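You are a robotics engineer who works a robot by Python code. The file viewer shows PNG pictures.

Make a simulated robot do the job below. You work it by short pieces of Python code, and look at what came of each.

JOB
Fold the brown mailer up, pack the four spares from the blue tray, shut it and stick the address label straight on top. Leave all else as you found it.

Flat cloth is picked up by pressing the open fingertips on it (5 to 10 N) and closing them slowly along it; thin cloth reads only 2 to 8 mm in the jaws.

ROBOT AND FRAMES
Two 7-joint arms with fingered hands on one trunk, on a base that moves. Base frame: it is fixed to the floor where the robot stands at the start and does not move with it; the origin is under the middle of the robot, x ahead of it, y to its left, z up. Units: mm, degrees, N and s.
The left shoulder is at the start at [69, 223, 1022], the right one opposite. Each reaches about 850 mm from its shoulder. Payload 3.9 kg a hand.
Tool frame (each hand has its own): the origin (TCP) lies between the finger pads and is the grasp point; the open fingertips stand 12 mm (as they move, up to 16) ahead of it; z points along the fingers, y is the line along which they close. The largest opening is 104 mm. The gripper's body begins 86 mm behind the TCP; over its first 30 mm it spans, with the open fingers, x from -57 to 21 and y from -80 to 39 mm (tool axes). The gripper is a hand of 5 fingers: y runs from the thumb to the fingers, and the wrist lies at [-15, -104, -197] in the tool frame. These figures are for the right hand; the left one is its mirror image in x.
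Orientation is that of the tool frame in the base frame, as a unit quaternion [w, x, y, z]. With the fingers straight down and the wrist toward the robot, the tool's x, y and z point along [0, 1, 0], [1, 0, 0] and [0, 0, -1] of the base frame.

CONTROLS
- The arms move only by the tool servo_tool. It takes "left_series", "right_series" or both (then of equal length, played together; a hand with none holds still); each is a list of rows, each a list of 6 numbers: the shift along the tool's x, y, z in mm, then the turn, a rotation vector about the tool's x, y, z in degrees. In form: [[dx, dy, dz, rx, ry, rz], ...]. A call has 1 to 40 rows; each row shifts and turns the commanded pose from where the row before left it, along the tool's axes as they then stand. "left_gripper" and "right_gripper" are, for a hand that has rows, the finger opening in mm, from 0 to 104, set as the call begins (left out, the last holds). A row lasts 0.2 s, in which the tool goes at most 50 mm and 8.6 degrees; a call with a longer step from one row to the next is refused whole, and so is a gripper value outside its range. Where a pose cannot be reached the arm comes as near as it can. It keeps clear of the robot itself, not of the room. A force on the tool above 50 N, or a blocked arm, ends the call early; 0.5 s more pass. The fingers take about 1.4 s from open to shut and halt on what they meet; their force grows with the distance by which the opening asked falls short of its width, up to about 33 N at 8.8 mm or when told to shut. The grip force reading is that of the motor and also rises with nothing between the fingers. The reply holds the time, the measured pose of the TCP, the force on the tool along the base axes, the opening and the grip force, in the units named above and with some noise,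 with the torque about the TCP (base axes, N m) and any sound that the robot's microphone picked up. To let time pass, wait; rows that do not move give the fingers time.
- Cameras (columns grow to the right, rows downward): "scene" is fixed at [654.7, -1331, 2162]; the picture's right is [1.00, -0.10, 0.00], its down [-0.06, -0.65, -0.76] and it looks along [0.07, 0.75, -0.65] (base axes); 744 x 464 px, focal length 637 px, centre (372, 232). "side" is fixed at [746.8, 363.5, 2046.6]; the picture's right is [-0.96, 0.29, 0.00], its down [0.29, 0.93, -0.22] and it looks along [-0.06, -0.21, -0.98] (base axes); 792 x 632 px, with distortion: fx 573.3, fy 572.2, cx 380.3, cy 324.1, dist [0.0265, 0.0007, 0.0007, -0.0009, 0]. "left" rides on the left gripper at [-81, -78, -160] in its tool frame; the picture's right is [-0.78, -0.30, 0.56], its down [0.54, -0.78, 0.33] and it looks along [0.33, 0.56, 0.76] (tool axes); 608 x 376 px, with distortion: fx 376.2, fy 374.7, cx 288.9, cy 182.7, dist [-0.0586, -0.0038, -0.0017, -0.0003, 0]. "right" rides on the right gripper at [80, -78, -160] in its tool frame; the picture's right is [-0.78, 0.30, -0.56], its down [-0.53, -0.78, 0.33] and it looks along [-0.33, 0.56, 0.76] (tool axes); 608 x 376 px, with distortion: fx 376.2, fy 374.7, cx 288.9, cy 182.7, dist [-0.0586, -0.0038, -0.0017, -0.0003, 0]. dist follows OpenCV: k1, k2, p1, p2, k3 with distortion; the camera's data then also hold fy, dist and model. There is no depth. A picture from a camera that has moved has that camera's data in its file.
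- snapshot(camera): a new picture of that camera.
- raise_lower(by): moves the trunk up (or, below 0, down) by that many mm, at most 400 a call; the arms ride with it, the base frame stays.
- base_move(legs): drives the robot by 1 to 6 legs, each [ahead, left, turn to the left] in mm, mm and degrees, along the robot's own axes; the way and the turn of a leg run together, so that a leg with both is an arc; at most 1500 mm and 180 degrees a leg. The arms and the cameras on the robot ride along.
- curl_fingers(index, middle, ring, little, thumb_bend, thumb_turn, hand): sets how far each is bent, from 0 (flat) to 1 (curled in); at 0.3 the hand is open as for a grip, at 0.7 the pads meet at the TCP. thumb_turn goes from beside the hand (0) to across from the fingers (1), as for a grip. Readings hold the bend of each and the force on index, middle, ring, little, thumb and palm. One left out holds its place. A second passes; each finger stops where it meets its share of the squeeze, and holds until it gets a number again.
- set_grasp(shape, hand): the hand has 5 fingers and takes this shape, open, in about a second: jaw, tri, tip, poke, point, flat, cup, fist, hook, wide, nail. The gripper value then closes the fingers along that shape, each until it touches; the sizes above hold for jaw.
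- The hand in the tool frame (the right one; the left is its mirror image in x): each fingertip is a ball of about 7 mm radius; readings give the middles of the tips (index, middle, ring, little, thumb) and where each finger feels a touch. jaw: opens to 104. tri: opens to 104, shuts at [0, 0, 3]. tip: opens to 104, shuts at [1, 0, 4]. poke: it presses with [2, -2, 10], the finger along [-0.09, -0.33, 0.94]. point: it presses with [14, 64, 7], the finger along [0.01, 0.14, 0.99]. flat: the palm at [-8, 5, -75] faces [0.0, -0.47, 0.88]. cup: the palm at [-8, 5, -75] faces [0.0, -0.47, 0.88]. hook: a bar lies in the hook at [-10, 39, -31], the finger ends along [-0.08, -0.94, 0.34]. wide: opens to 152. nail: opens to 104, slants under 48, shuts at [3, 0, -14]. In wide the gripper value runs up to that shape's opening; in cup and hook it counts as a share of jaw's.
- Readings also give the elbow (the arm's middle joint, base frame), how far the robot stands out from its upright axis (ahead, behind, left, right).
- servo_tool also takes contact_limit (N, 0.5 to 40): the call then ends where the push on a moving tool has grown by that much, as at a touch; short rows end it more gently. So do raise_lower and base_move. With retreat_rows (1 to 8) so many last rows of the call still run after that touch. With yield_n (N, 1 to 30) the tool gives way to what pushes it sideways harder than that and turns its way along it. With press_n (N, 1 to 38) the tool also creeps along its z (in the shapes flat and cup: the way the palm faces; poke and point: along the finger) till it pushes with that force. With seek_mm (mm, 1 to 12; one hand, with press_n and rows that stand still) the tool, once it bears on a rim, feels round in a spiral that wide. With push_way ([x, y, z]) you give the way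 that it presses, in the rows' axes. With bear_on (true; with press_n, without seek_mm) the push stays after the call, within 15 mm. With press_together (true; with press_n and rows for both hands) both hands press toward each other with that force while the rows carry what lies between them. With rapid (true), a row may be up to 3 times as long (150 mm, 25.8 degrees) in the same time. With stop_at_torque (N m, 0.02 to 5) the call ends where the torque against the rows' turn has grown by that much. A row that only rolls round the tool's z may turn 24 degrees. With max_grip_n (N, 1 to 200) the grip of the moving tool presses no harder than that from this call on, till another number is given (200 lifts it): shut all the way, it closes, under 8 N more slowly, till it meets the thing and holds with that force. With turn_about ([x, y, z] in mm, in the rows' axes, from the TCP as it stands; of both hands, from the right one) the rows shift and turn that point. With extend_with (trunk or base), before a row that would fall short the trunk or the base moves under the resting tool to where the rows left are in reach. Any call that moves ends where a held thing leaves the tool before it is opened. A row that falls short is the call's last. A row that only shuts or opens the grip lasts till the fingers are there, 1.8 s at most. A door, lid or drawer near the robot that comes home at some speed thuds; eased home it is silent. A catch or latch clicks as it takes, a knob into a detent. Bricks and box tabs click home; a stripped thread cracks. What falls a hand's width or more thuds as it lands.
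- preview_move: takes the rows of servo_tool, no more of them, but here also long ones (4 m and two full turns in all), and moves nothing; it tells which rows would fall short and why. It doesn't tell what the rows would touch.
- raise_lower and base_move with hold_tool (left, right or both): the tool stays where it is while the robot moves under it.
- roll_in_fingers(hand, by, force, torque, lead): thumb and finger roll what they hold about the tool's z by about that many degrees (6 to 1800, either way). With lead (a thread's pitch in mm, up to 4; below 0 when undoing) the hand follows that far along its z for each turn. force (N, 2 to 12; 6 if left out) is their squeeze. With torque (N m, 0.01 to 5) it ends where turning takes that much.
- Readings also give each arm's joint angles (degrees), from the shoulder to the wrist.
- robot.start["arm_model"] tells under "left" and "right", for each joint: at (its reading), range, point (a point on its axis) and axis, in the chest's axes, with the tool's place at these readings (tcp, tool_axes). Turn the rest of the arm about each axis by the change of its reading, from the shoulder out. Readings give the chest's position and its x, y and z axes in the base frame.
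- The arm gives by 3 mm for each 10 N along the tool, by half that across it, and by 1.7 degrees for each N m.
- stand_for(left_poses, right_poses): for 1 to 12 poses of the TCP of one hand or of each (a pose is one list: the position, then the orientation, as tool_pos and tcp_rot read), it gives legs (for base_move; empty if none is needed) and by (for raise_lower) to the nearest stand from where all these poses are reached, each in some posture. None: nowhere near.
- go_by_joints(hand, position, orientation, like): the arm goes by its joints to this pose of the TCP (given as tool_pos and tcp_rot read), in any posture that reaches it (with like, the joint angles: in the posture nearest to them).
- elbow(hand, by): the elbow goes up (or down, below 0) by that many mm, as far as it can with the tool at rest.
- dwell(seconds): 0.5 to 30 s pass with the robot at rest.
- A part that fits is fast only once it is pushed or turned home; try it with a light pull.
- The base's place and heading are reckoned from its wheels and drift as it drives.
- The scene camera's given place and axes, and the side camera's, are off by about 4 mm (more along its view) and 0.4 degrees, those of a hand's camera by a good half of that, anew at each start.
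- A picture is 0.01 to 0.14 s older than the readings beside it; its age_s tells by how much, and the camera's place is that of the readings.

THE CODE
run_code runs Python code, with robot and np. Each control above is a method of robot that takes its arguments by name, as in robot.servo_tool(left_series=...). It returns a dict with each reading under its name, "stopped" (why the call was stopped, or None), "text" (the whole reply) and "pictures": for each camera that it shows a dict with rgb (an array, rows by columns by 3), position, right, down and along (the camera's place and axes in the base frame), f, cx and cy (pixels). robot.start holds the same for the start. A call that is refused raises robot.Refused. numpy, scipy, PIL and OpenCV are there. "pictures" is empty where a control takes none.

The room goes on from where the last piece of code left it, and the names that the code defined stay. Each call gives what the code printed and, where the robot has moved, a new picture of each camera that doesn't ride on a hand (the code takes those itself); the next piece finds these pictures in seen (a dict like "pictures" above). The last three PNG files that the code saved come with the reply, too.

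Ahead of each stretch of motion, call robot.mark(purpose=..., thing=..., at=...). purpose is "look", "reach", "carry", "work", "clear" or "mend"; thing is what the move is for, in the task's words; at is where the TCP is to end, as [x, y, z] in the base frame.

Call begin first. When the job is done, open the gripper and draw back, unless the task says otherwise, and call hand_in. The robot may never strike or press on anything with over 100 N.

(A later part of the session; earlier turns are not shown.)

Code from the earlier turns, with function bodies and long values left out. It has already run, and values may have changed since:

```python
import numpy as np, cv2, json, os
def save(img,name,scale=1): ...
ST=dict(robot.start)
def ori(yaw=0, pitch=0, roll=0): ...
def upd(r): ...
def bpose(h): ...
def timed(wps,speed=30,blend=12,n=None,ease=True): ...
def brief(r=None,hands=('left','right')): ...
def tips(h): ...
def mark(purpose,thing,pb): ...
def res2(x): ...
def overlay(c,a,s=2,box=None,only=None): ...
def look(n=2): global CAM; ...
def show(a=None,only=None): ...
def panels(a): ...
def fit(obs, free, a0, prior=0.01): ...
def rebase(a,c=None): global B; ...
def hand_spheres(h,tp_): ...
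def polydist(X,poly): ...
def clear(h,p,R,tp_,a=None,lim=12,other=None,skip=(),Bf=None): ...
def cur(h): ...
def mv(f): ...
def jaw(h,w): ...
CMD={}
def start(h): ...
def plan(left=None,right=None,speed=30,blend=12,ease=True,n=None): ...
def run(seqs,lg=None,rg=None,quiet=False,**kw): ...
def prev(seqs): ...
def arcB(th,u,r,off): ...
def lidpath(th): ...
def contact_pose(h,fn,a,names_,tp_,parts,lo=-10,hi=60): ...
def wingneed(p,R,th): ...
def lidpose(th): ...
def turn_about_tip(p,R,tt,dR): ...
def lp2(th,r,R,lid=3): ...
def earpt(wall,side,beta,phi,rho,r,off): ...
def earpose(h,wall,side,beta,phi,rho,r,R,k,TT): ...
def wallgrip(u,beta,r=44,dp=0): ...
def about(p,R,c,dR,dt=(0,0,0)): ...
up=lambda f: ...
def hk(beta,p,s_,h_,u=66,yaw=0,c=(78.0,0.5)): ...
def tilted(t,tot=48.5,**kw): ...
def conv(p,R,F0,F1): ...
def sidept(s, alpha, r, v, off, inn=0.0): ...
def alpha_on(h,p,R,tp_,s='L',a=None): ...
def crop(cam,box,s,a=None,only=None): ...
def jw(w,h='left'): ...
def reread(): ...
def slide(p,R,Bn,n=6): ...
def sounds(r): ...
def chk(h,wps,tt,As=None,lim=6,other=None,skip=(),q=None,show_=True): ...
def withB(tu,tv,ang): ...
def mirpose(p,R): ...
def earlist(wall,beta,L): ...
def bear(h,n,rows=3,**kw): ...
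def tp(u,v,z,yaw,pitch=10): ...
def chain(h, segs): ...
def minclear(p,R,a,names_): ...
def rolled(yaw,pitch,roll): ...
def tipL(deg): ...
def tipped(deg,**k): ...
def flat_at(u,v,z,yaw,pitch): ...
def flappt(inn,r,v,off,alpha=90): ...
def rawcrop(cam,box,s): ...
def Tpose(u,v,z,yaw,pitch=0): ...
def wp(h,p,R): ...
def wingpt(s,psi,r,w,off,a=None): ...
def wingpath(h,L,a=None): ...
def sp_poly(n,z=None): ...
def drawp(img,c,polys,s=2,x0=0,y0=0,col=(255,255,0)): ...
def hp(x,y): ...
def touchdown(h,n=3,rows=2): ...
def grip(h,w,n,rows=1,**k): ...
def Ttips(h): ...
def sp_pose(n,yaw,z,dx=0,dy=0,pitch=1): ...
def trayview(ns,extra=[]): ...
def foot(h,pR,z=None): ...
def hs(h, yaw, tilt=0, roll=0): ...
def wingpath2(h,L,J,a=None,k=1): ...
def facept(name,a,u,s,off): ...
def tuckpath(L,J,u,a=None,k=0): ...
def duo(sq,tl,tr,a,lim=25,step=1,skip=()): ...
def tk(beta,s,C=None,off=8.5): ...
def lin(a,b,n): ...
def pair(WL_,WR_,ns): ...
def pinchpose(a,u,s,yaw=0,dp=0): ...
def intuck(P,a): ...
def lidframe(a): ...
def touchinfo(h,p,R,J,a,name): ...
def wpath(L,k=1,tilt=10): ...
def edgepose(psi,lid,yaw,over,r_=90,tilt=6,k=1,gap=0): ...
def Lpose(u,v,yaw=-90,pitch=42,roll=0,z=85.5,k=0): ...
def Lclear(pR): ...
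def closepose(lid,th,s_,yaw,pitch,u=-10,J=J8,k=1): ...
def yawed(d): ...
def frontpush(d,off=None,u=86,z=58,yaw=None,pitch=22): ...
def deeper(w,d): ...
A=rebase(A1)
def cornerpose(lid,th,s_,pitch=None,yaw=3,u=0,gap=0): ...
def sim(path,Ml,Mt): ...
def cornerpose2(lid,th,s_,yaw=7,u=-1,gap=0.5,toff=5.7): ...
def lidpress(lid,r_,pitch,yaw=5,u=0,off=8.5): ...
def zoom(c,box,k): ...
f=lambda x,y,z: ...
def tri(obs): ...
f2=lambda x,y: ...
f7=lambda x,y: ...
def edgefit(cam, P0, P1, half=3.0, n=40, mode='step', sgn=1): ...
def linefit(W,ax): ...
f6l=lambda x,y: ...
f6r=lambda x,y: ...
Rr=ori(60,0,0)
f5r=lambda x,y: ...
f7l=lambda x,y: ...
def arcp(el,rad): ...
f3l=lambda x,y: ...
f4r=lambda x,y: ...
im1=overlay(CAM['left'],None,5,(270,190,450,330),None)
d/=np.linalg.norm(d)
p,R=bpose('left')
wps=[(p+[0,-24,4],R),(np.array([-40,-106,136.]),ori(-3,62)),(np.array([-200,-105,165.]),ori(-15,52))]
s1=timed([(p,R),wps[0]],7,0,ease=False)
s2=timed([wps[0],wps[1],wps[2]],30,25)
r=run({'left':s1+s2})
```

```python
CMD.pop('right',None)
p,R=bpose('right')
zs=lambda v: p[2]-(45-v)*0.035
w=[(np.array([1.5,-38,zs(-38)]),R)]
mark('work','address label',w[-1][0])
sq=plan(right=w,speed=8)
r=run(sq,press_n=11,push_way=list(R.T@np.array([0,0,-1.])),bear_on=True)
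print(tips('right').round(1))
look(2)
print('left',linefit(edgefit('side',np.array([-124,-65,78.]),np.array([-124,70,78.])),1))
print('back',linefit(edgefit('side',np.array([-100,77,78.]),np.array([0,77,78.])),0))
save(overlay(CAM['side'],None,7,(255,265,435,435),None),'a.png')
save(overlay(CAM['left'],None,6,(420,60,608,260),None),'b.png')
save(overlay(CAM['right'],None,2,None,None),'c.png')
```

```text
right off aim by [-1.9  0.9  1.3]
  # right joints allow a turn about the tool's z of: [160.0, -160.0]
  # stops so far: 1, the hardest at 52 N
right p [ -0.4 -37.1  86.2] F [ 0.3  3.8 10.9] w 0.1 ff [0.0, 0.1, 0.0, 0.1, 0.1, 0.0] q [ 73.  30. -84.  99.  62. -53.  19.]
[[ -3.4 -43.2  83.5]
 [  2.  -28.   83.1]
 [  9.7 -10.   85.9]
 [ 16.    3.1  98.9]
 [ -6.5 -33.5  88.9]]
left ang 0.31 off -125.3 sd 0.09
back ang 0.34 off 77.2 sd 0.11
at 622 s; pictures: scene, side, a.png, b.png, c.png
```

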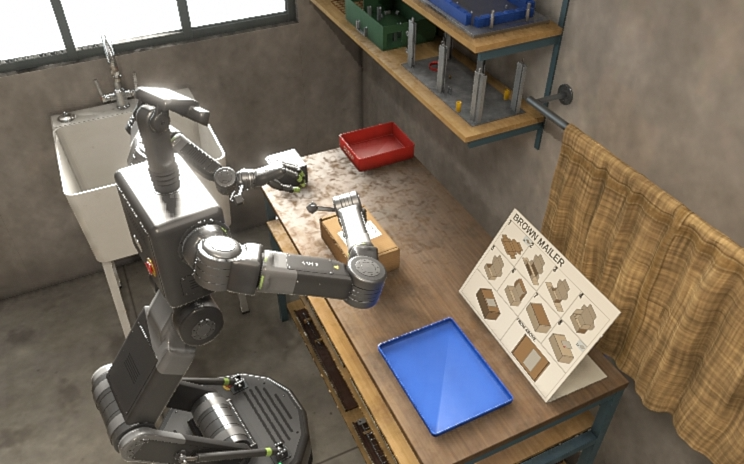

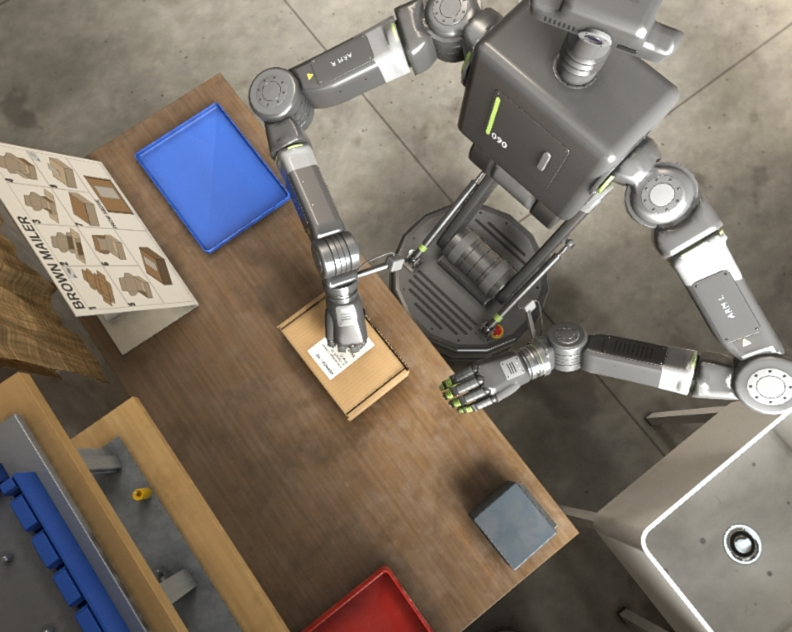

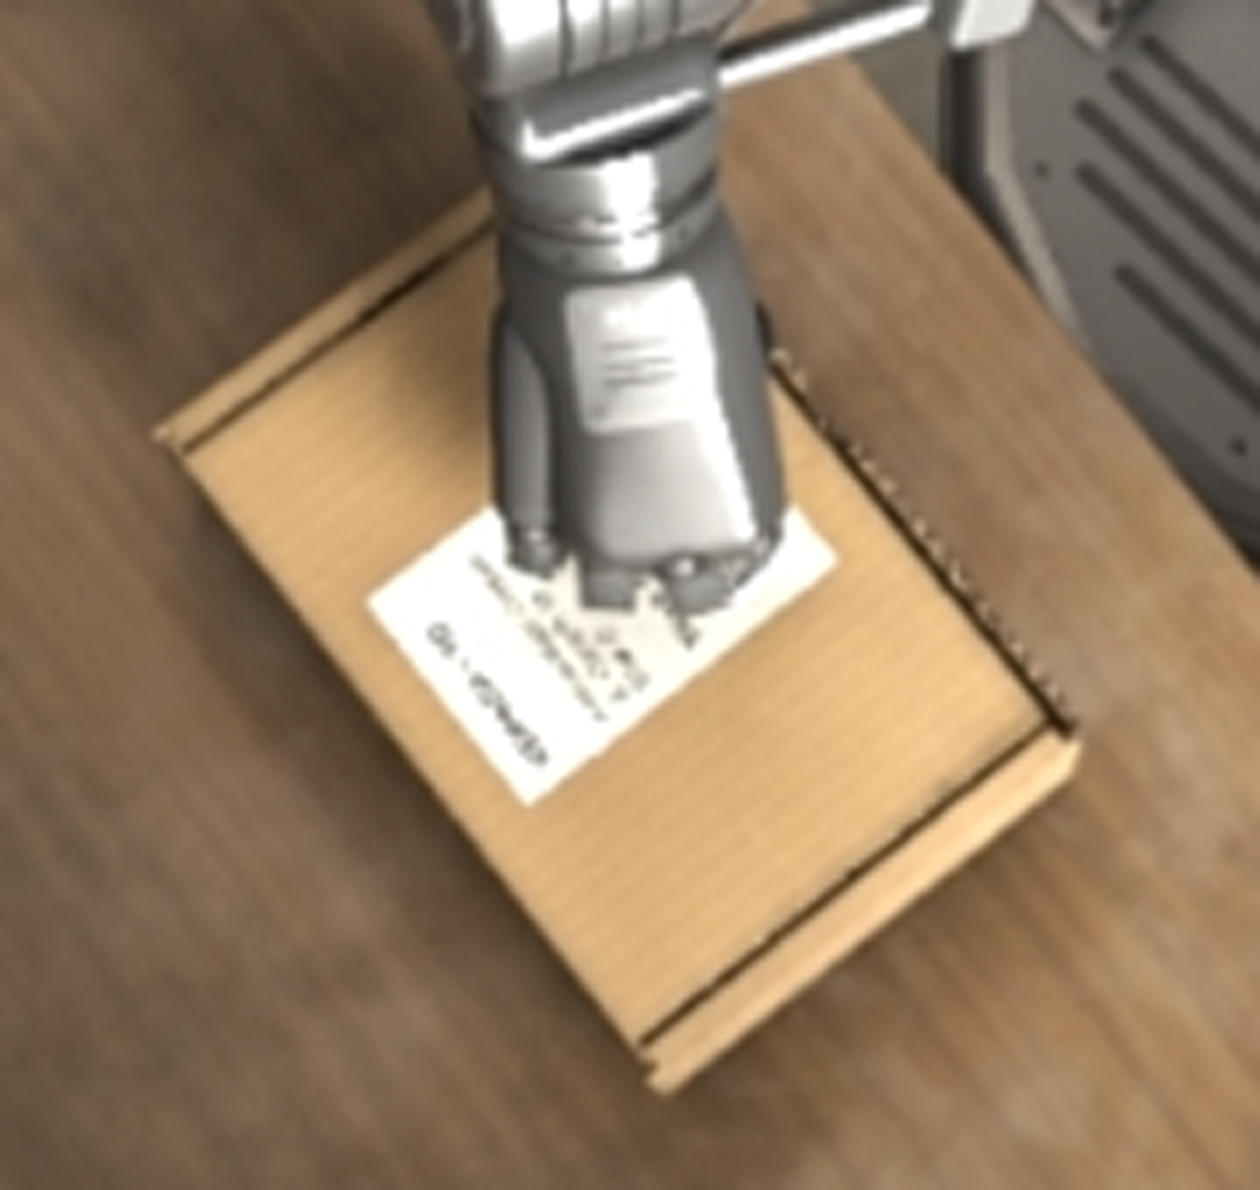

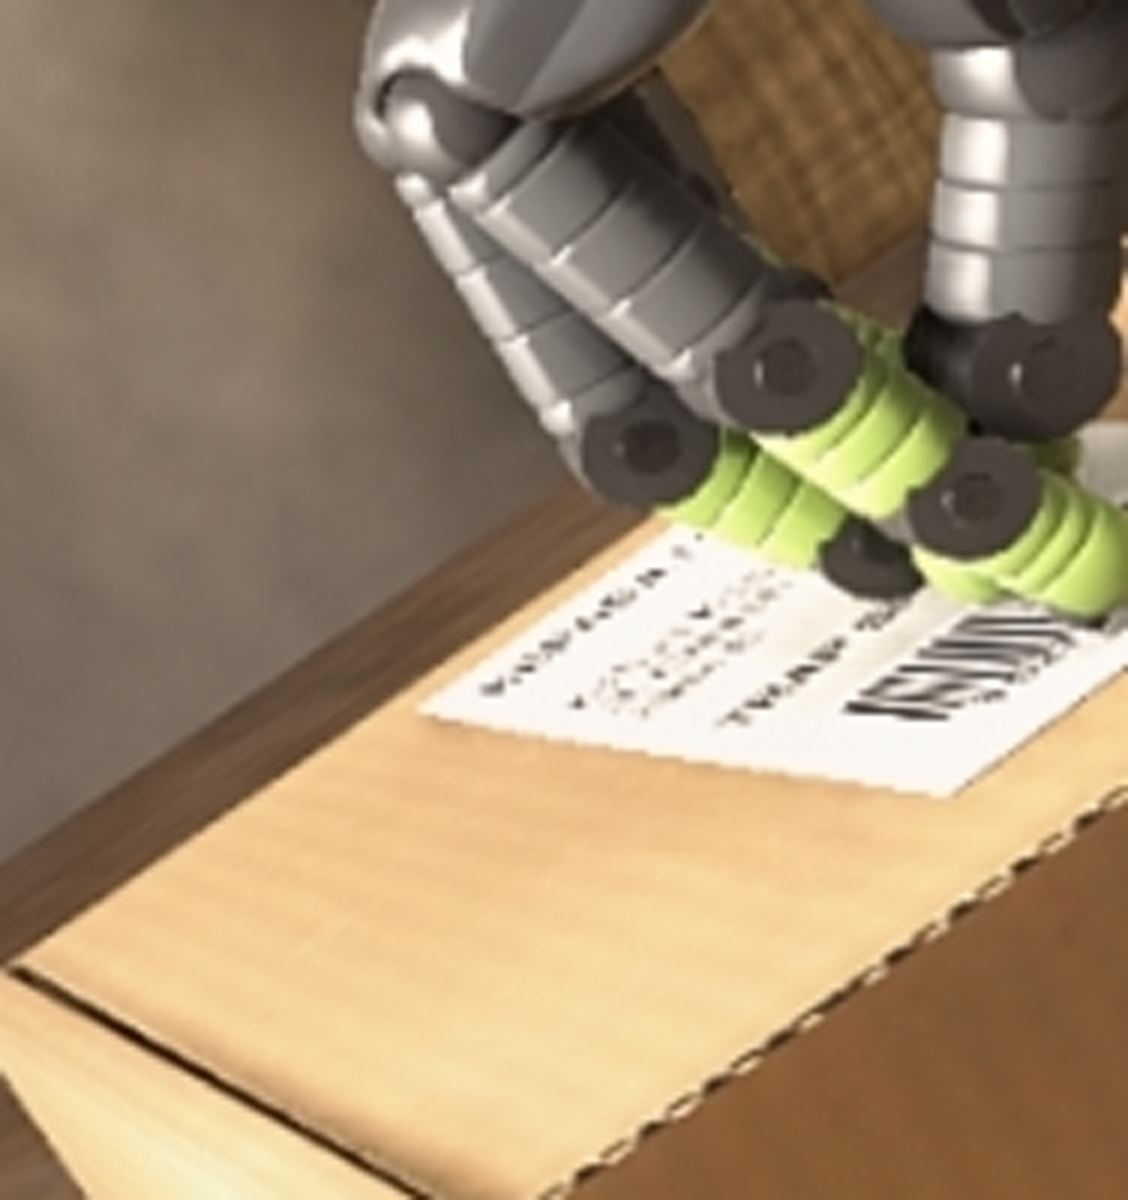

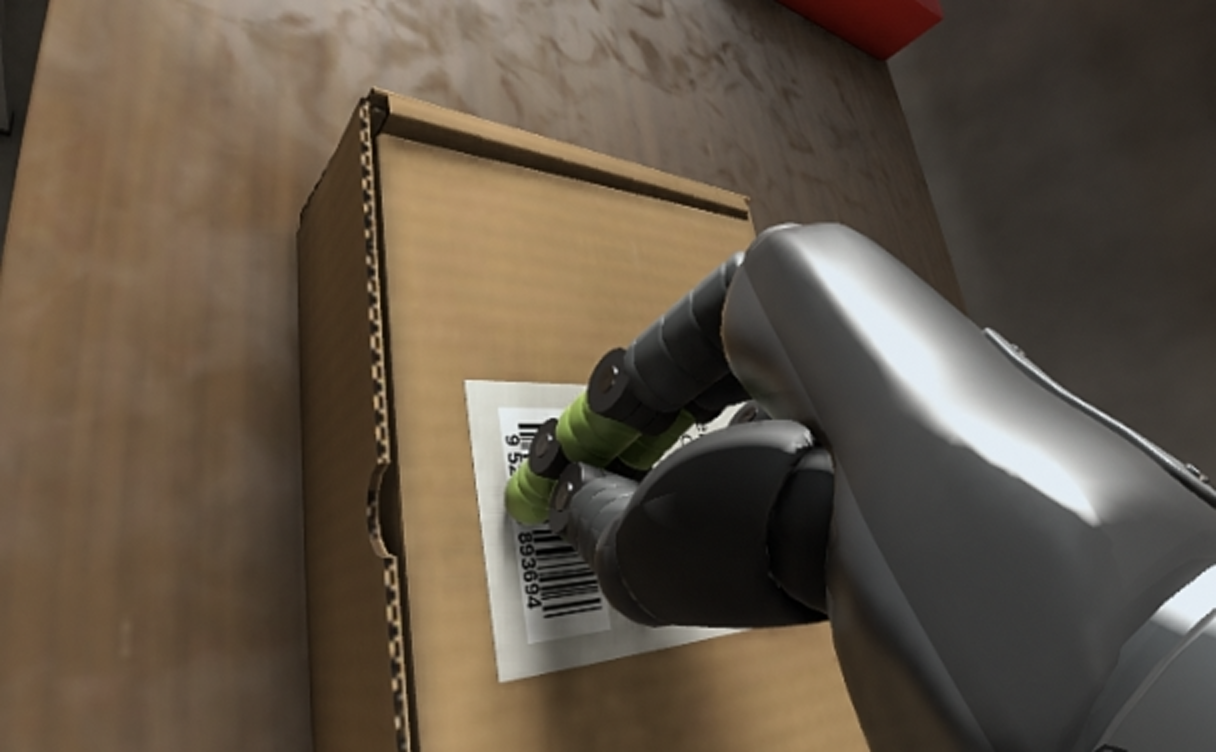

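```python
CMD.pop('right',None)
p,R=bpose('right')
zs=lambda v: p[2]+(v+37)*0.028
w=[(np.array([u,v,zs(v)]),R) for u,v in((-24,-38),(-24,48),(29,48),(29,-38))]
mark('work','address label',w[-1][0])
sq=plan(right=w,speed=7.5,blend=4); print(len(sq['right']))
r=run(sq,press_n=11,push_way=list(R.T@np.array([0,0,-1.])))
print(tips('right').round(1))
look(2)
print('left',linefit(edgefit('side',np.array([-124,-65,78.]),np.array([-124,70,78.])),1))
print('back',linefit(edgefit('side',np.array([-100,77,78.]),np.array([100,77,78.])),0))
save(overlay(CAM['side'],None,7,(255,265,435,435),None),'a.png')
save(overlay(CAM['left'],None,6,(420,60,608,260),None),'b.png')
save(overlay(CAM['right'],None,2,None,None),'c.png')
```

```text
36
  # right joints allow a turn about the tool's z of: [160.0, -170.0]
  # stops so far: 1, the hardest at 52 N
right p [ 29.2 -37.9  85.1] F [-0.2  3.9 11. ] w 0.1 ff [0.0, 0.0, 0.0, 0.0, 0.0, 0.0] q [ 70.  35. -80. 102.  63. -54.  16.]
[[ 26.2 -44.   82.4]
 [ 31.7 -28.8  82. ]
 [ 39.4 -10.7  84.8]
 [ 45.7   2.3  97.7]
 [ 23.4 -35.7  87.2]]
left ang 0.30 off -125.3 sd 0.10
back ang 0.20 off 82.8 sd 0.10
at 630 s; pictures: scene, side, a.png, b.png, c.png
```

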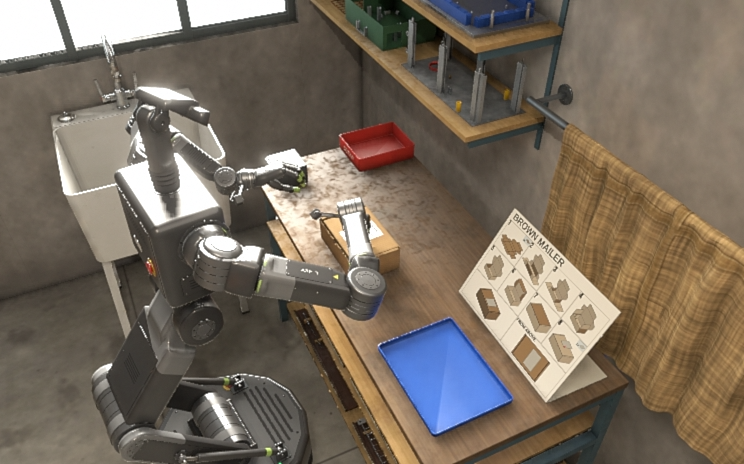

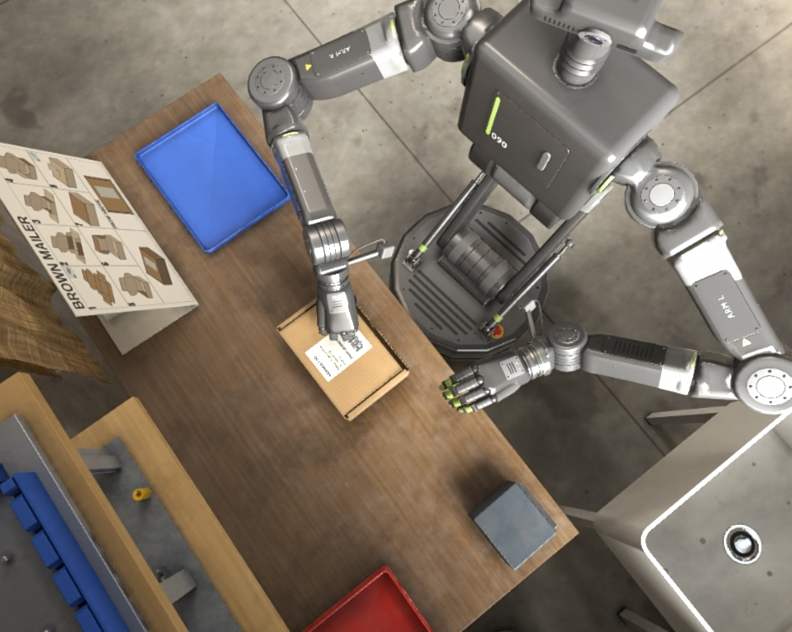

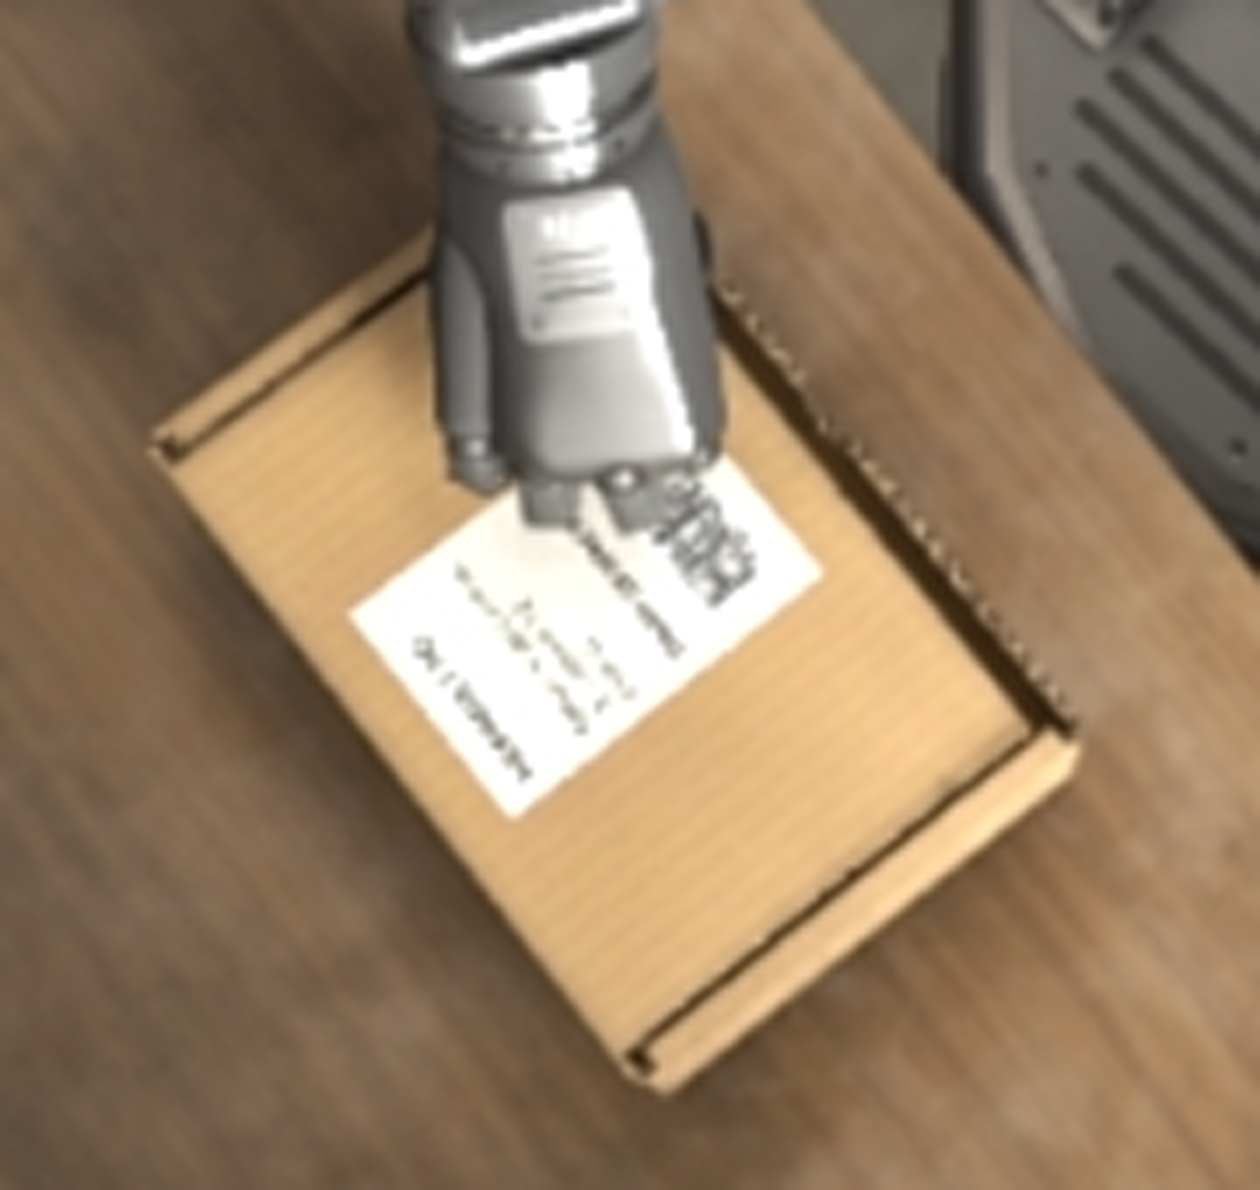

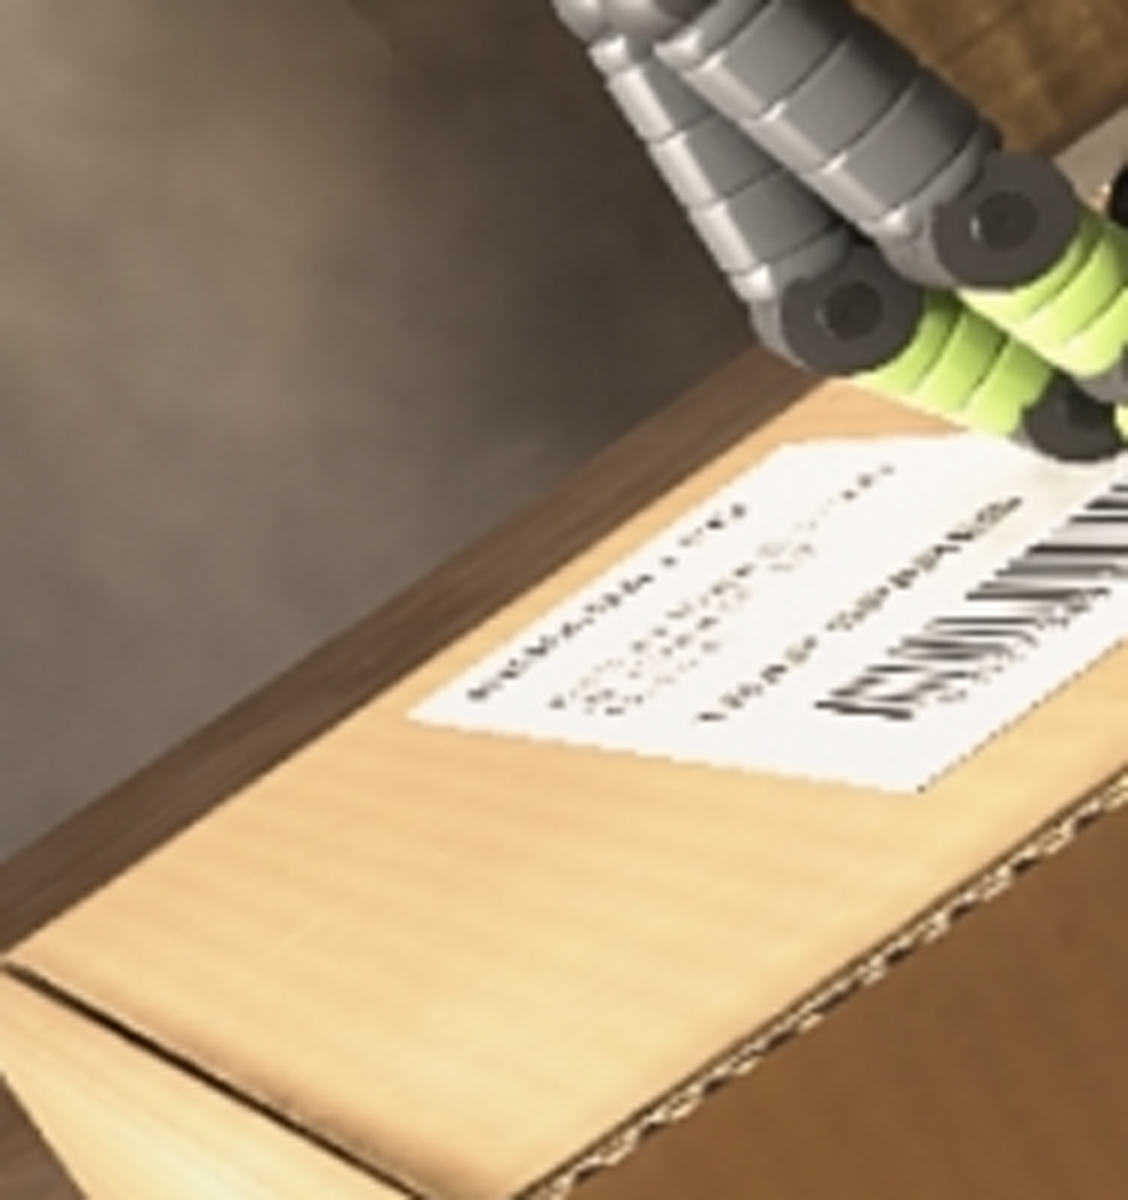

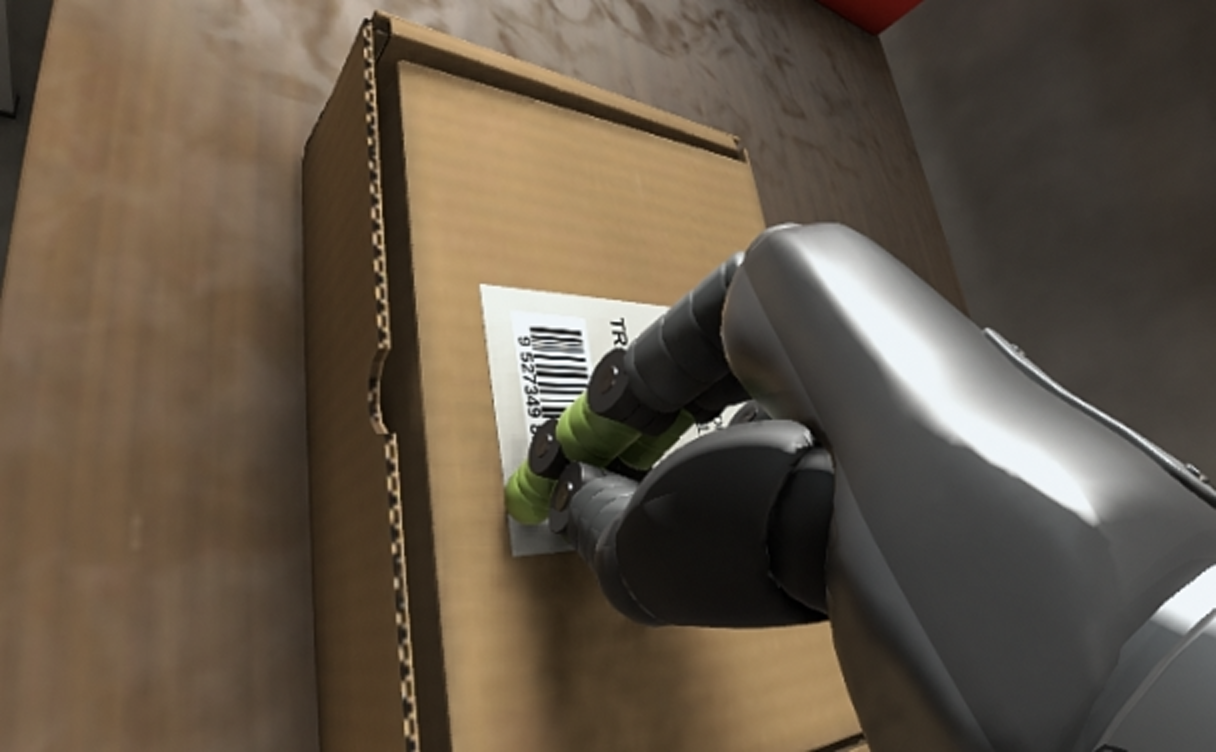

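```python
CMD.pop('right',None)
p,R=bpose('right')
w=[(p+[0,4,24],Rr),(np.array([22,-15,122.]),Rr)]
mark('clear','address label',w[-1][0])
r=run(plan(right=w,speed=14,blend=8))
look(3)
print('left',linefit(edgefit('side',np.array([-124,-65,78.]),np.array([-124,70,78.])),1))
print('back',linefit(edgefit('side',np.array([-100,81,78.]),np.array([100,81,78.])),0))
save(overlay(CAM['side'],None,7,(255,265,435,435),None),'a.png')
save(overlay(CAM['left'],None,4,(380,60,608,376),None),'b.png')
save(overlay(CAM['right'],None,2,None,None),'c.png')
```

```text
right off aim by [ 2.4 -1.5 -9. ]
  # right joints allow a turn about the tool's z of: [170.0, -150.0]
  # stops so far: 1, the hardest at 52 N
right p [ 24.4 -16.5 113. ] F [-0.8 -0.3 -0.7] w 0.1 ff [0.1, 0.1, 0.0, 0.0, 0.1, 0.1] q [ 74.  32. -78.  98.  68. -58.  12.]
left ang 0.30 off -125.3 sd 0.10
back ang 0.24 off 82.6 sd 0.08
at 632 s; pictures: scene, side, a.png, b.png, c.png
```

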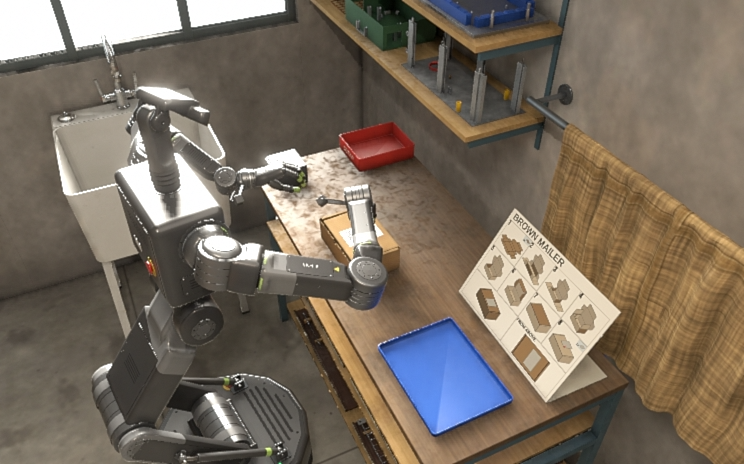

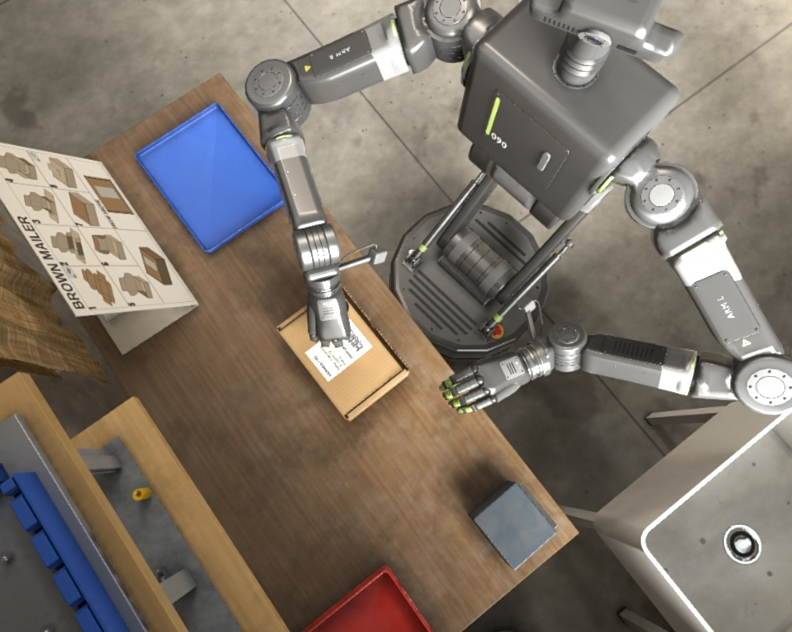

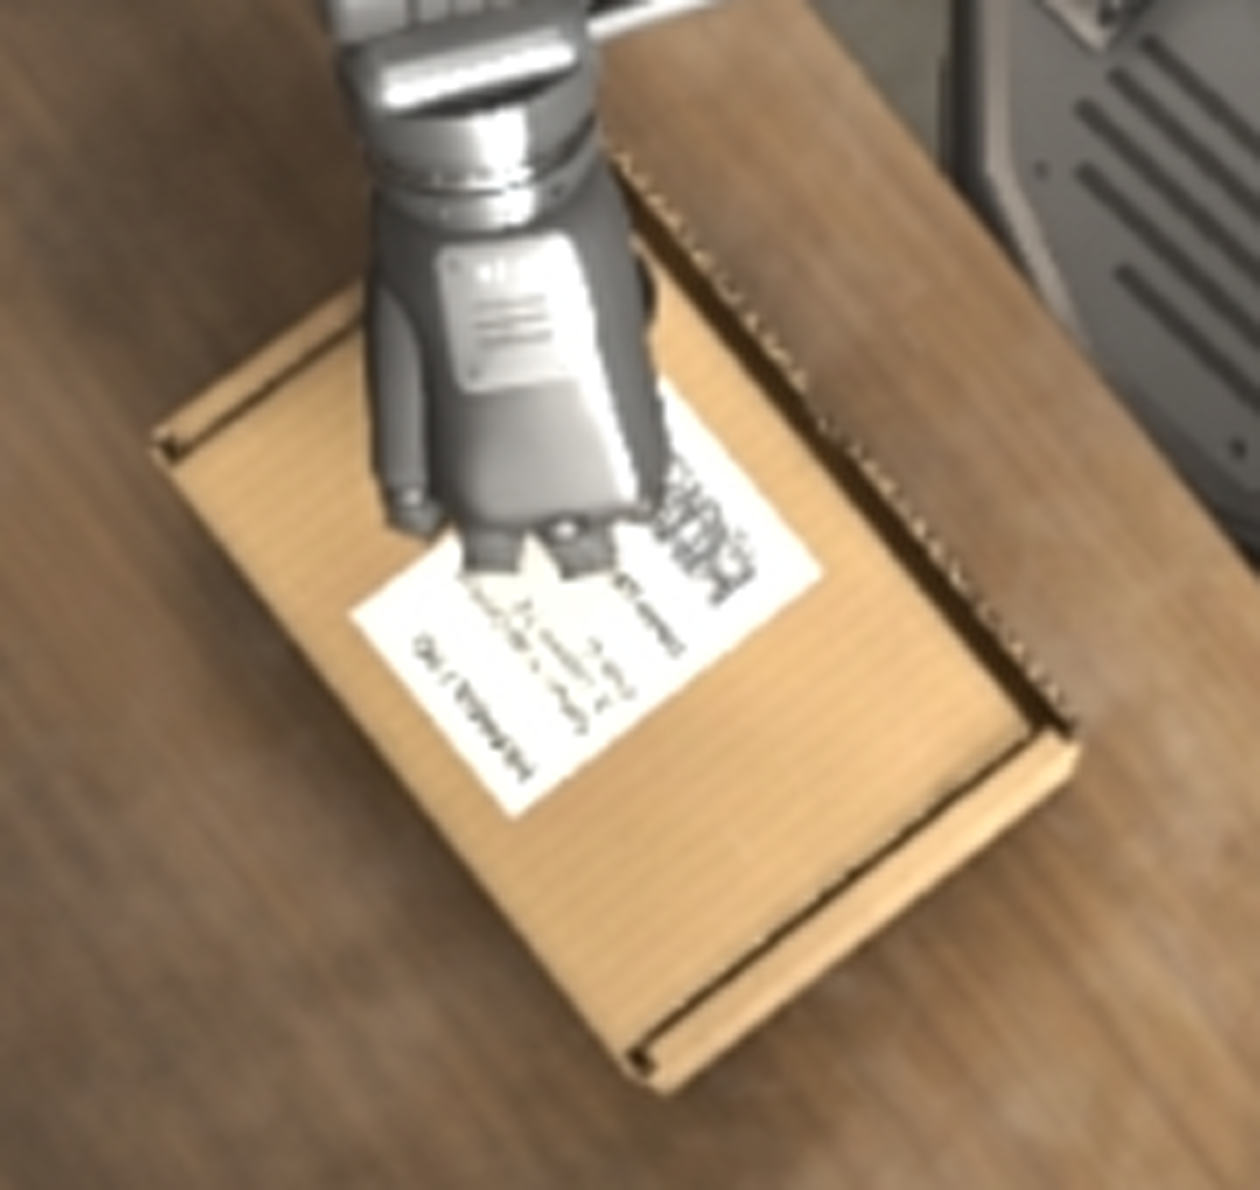

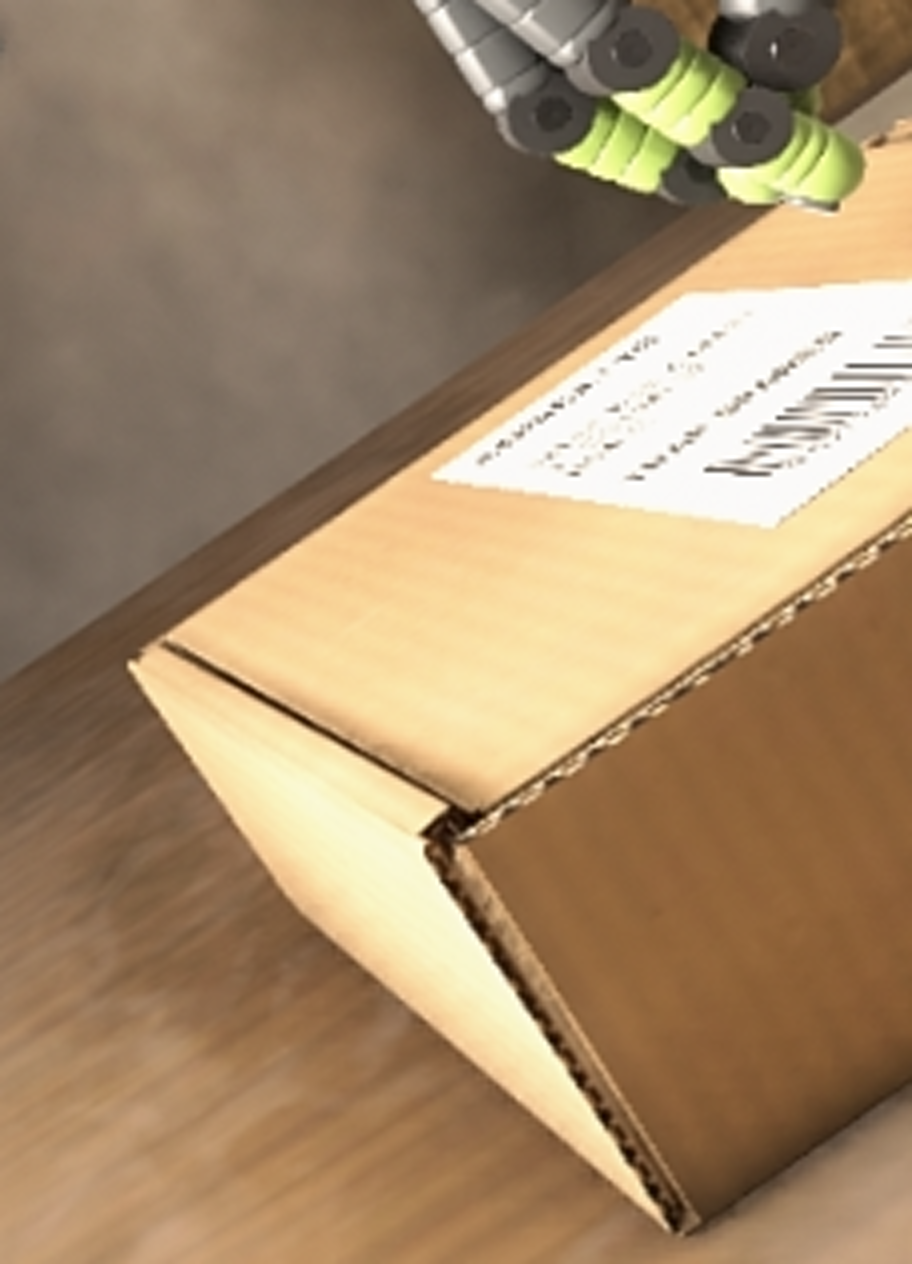

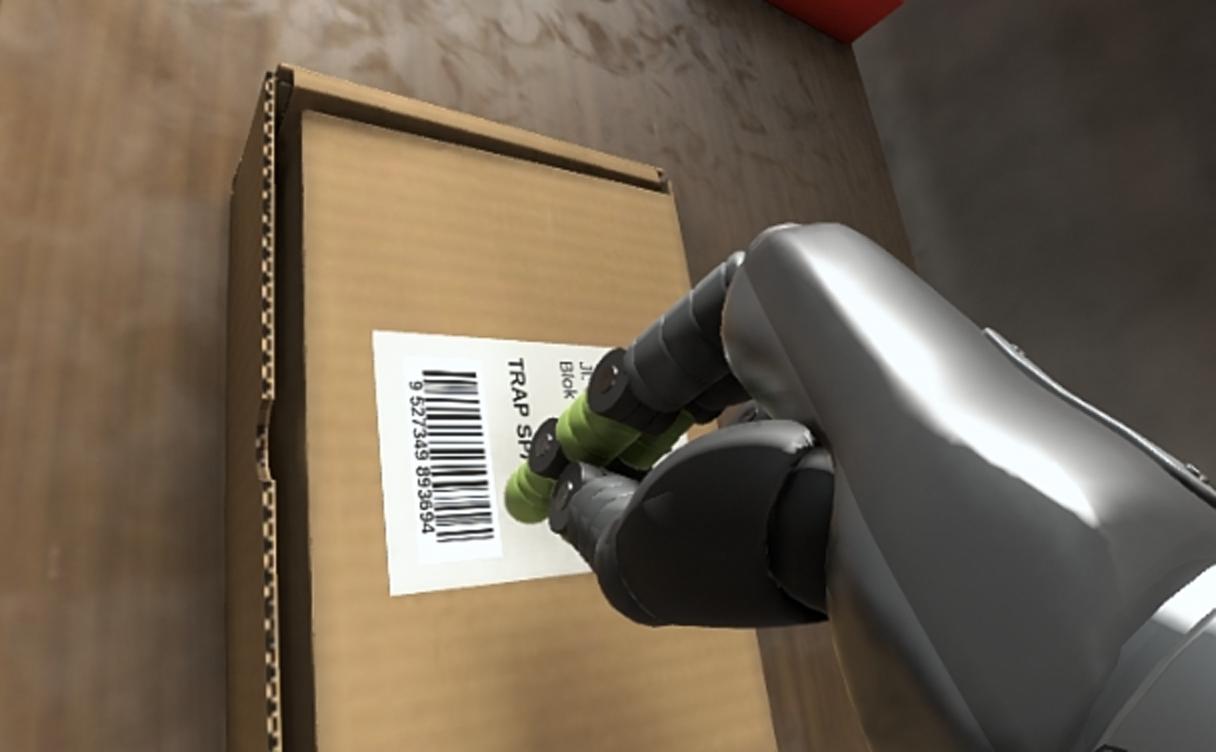

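```python
print(A)
TR=np.array(ST['right_fingertips']); TL=np.array(ST['left_fingertips']); print(TR,TL)
```

```text
{'front': 90, 'du': 0.0, 'dv': 0.0, 'yaw': 0.0, 'back': 87, 'lid': 94.5, 'frontL': 90, 'frontR': 90, 'rx': 0, 'dz': 0, 'wingL': 90, 'backL': 90, 'ry': -0.2, 'sideL': 90, 'sideR': 90, 'inL': 180, 'spL': 0, 'wingR': 90, 'backR': 90, 'inR': 180, 'spR': 0, 'tuck': 85}
[[  6.8  -0.5   2.7]
 [ -9.1   2.4   3.2]
 [-28.6   4.7   0.5]
 [-43.1   5.8 -12.4]
 [  1.    6.2  -2. ]] [[ -5.6  14.7   4. ]
 [ 10.3  14.4   4.6]
 [ 27.2  14.7  -0.5]
 [ 43.3  16.9 -12.5]
 [  0.2 -14.8   2.5]]
at 632 s; pictures: none, as the robot has not moved
```

```python
A['dv']=-3.3; A['yaw']=0.25; A=rebase(A); A['back']=83; A['lid']=98.5
pn=panels(A); print(pn['back'].round(1)); print(pn['front'].round(1))
uc=-22
for yaw,pitch in((60,0),(60,10),(45,10),(45,20)):
    Rq=ori(yaw,pitch)
    fn=lambda o:(np.array([uc+3,80+o,67.]),Rq)
    (pc,_),o=contact_pose('right',fn,A,['back','lid'],TR,['index','middle','ring','little','thumb','palm'])
    print(yaw,pitch,pc,end=' '); chk('right',[(pc,Rq)],TR,A,lim=5)
for yaw,pitch in((-15,52),(-10,56),(0,60)):
    Rq=ori(yaw,pitch)
    fn=lambda o:(np.array([uc+5,-76-o,52.]),Rq)
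    (pc,_),o=contact_pose('left',fn,A,['front'],TL,['index','middle','ring','little','thumb','palm'])
    print(yaw,pitch,pc,end=' '); chk('left',[(pc,Rq)],TL,A,lim=14); print((TL@Rq.T+pc).round(0).tolist())
show(A)
```

```text
frame [752.6 148.6 823.7] 21.6
[[-115.    76.5   -0.4]
 [ 115.    76.5    0.4]
 [ 114.7   85.9   77.3]
 [-115.3   85.9   76.5]]
[[-115.   -76.5   -0.4]
 [ 115.   -76.5    0.4]
 [ 114.7  -76.5   77.9]
 [-115.3  -76.5   77.1]]
60 0 [-19.   99.5  67. ] 0 [-19 100  67] q [ 71  13 -72  57  75 -53 -15] err 0 0 elb [ 291 -156  275] {'index_tip/back': 0, 'thumb_tip/back': 0, 'thumb_tip/lid': 0, 'index_tip/lid': 2, 'index/back': 4, 'index/lid': 4}
60 10 [-19. 101.  67.] 0 [-19 101  67] q [ 66  18 -70  64  75 -44 -16] err 0 0 elb [ 322 -168  253] {'thumb_tip/back': 0, 'thumb_tip/lid': 0, 'thumb/back': 1, 'thumb/lid': 1, 'index_tip/back': 2, 'index_tip/lid': 3}
45 10 [-19. 102.  67.] 0 [-19 102  67] q [ 66  19 -73  71  54 -44  16] err 0 0 elb [ 329 -169  253] {'thumb_tip/back': 0, 'thumb_tip/lid': 0, 'thumb/back': 1, 'thumb/lid': 1, 'index_tip/back': 4}
45 20 [-19.  112.5  67. ] 0 [-19 112  67] q [ 61  22 -70  74  46 -34  17] err 0 0 elb [ 345 -184  229] {'thumb/back': 0, 'thumb_tip/back': 0, 'thumb/lid': 0, 'thumb_tip/lid': 0}
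-15 52 [ -17.  -100.5   52. ] 0 [ -17 -100   52] q [ 30  38 -83 116 120  57 -82] err 0 0 elb [-368 -411  147] {'ring_tip/front': 0, 'middle_tip/front': 0, 'little_tip/front': 3, 'middle/front': 3, 'ring/front': 4, 'index_tip/front': 5}
[[-8.0, -90.0, 61.0], [-24.0, -86.0, 61.0], [-41.0, -85.0, 64.0], [-59.0, -89.0, 73.0], [-19.0, -107.0, 39.0]]
-10 56 [-17.  -98.5  52. ] 0 [-17 -98  52] q [ 25  34 -80 113 112  61 -81] err 0 0 elb [-348 -424  126] {'middle_tip/front': 0, 'ring_tip/front': 1, 'index_tip/front': 3, 'middle/front': 4, 'little_tip/front': 6, 'ring/front': 7}
[[-9.0, -88.0, 62.0], [-25.0, -85.0, 61.0], [-42.0, -86.0, 64.0], [-60.0, -92.0, 73.0], [-18.0, -105.0, 38.0]]
0 60 [-17.  -96.5  52. ] 0 [-17 -96  52] q [ 18  26 -75 108 104  68 -84] err 0 0 elb [-307 -443   95] {'index_tip/front': 0, 'middle_tip/front': 0, 'ring_tip/front': 4, 'middle/front': 6, 'index/front': 9, 'ring/front': 11}
[[-11.0, -86.0, 63.0], [-27.0, -85.0, 62.0], [-44.0, -90.0, 65.0], [-60.0, -99.0, 73.0], [-17.0, -102.0, 38.0]]
at 632 s; pictures: a.png, b.png, c.png
```

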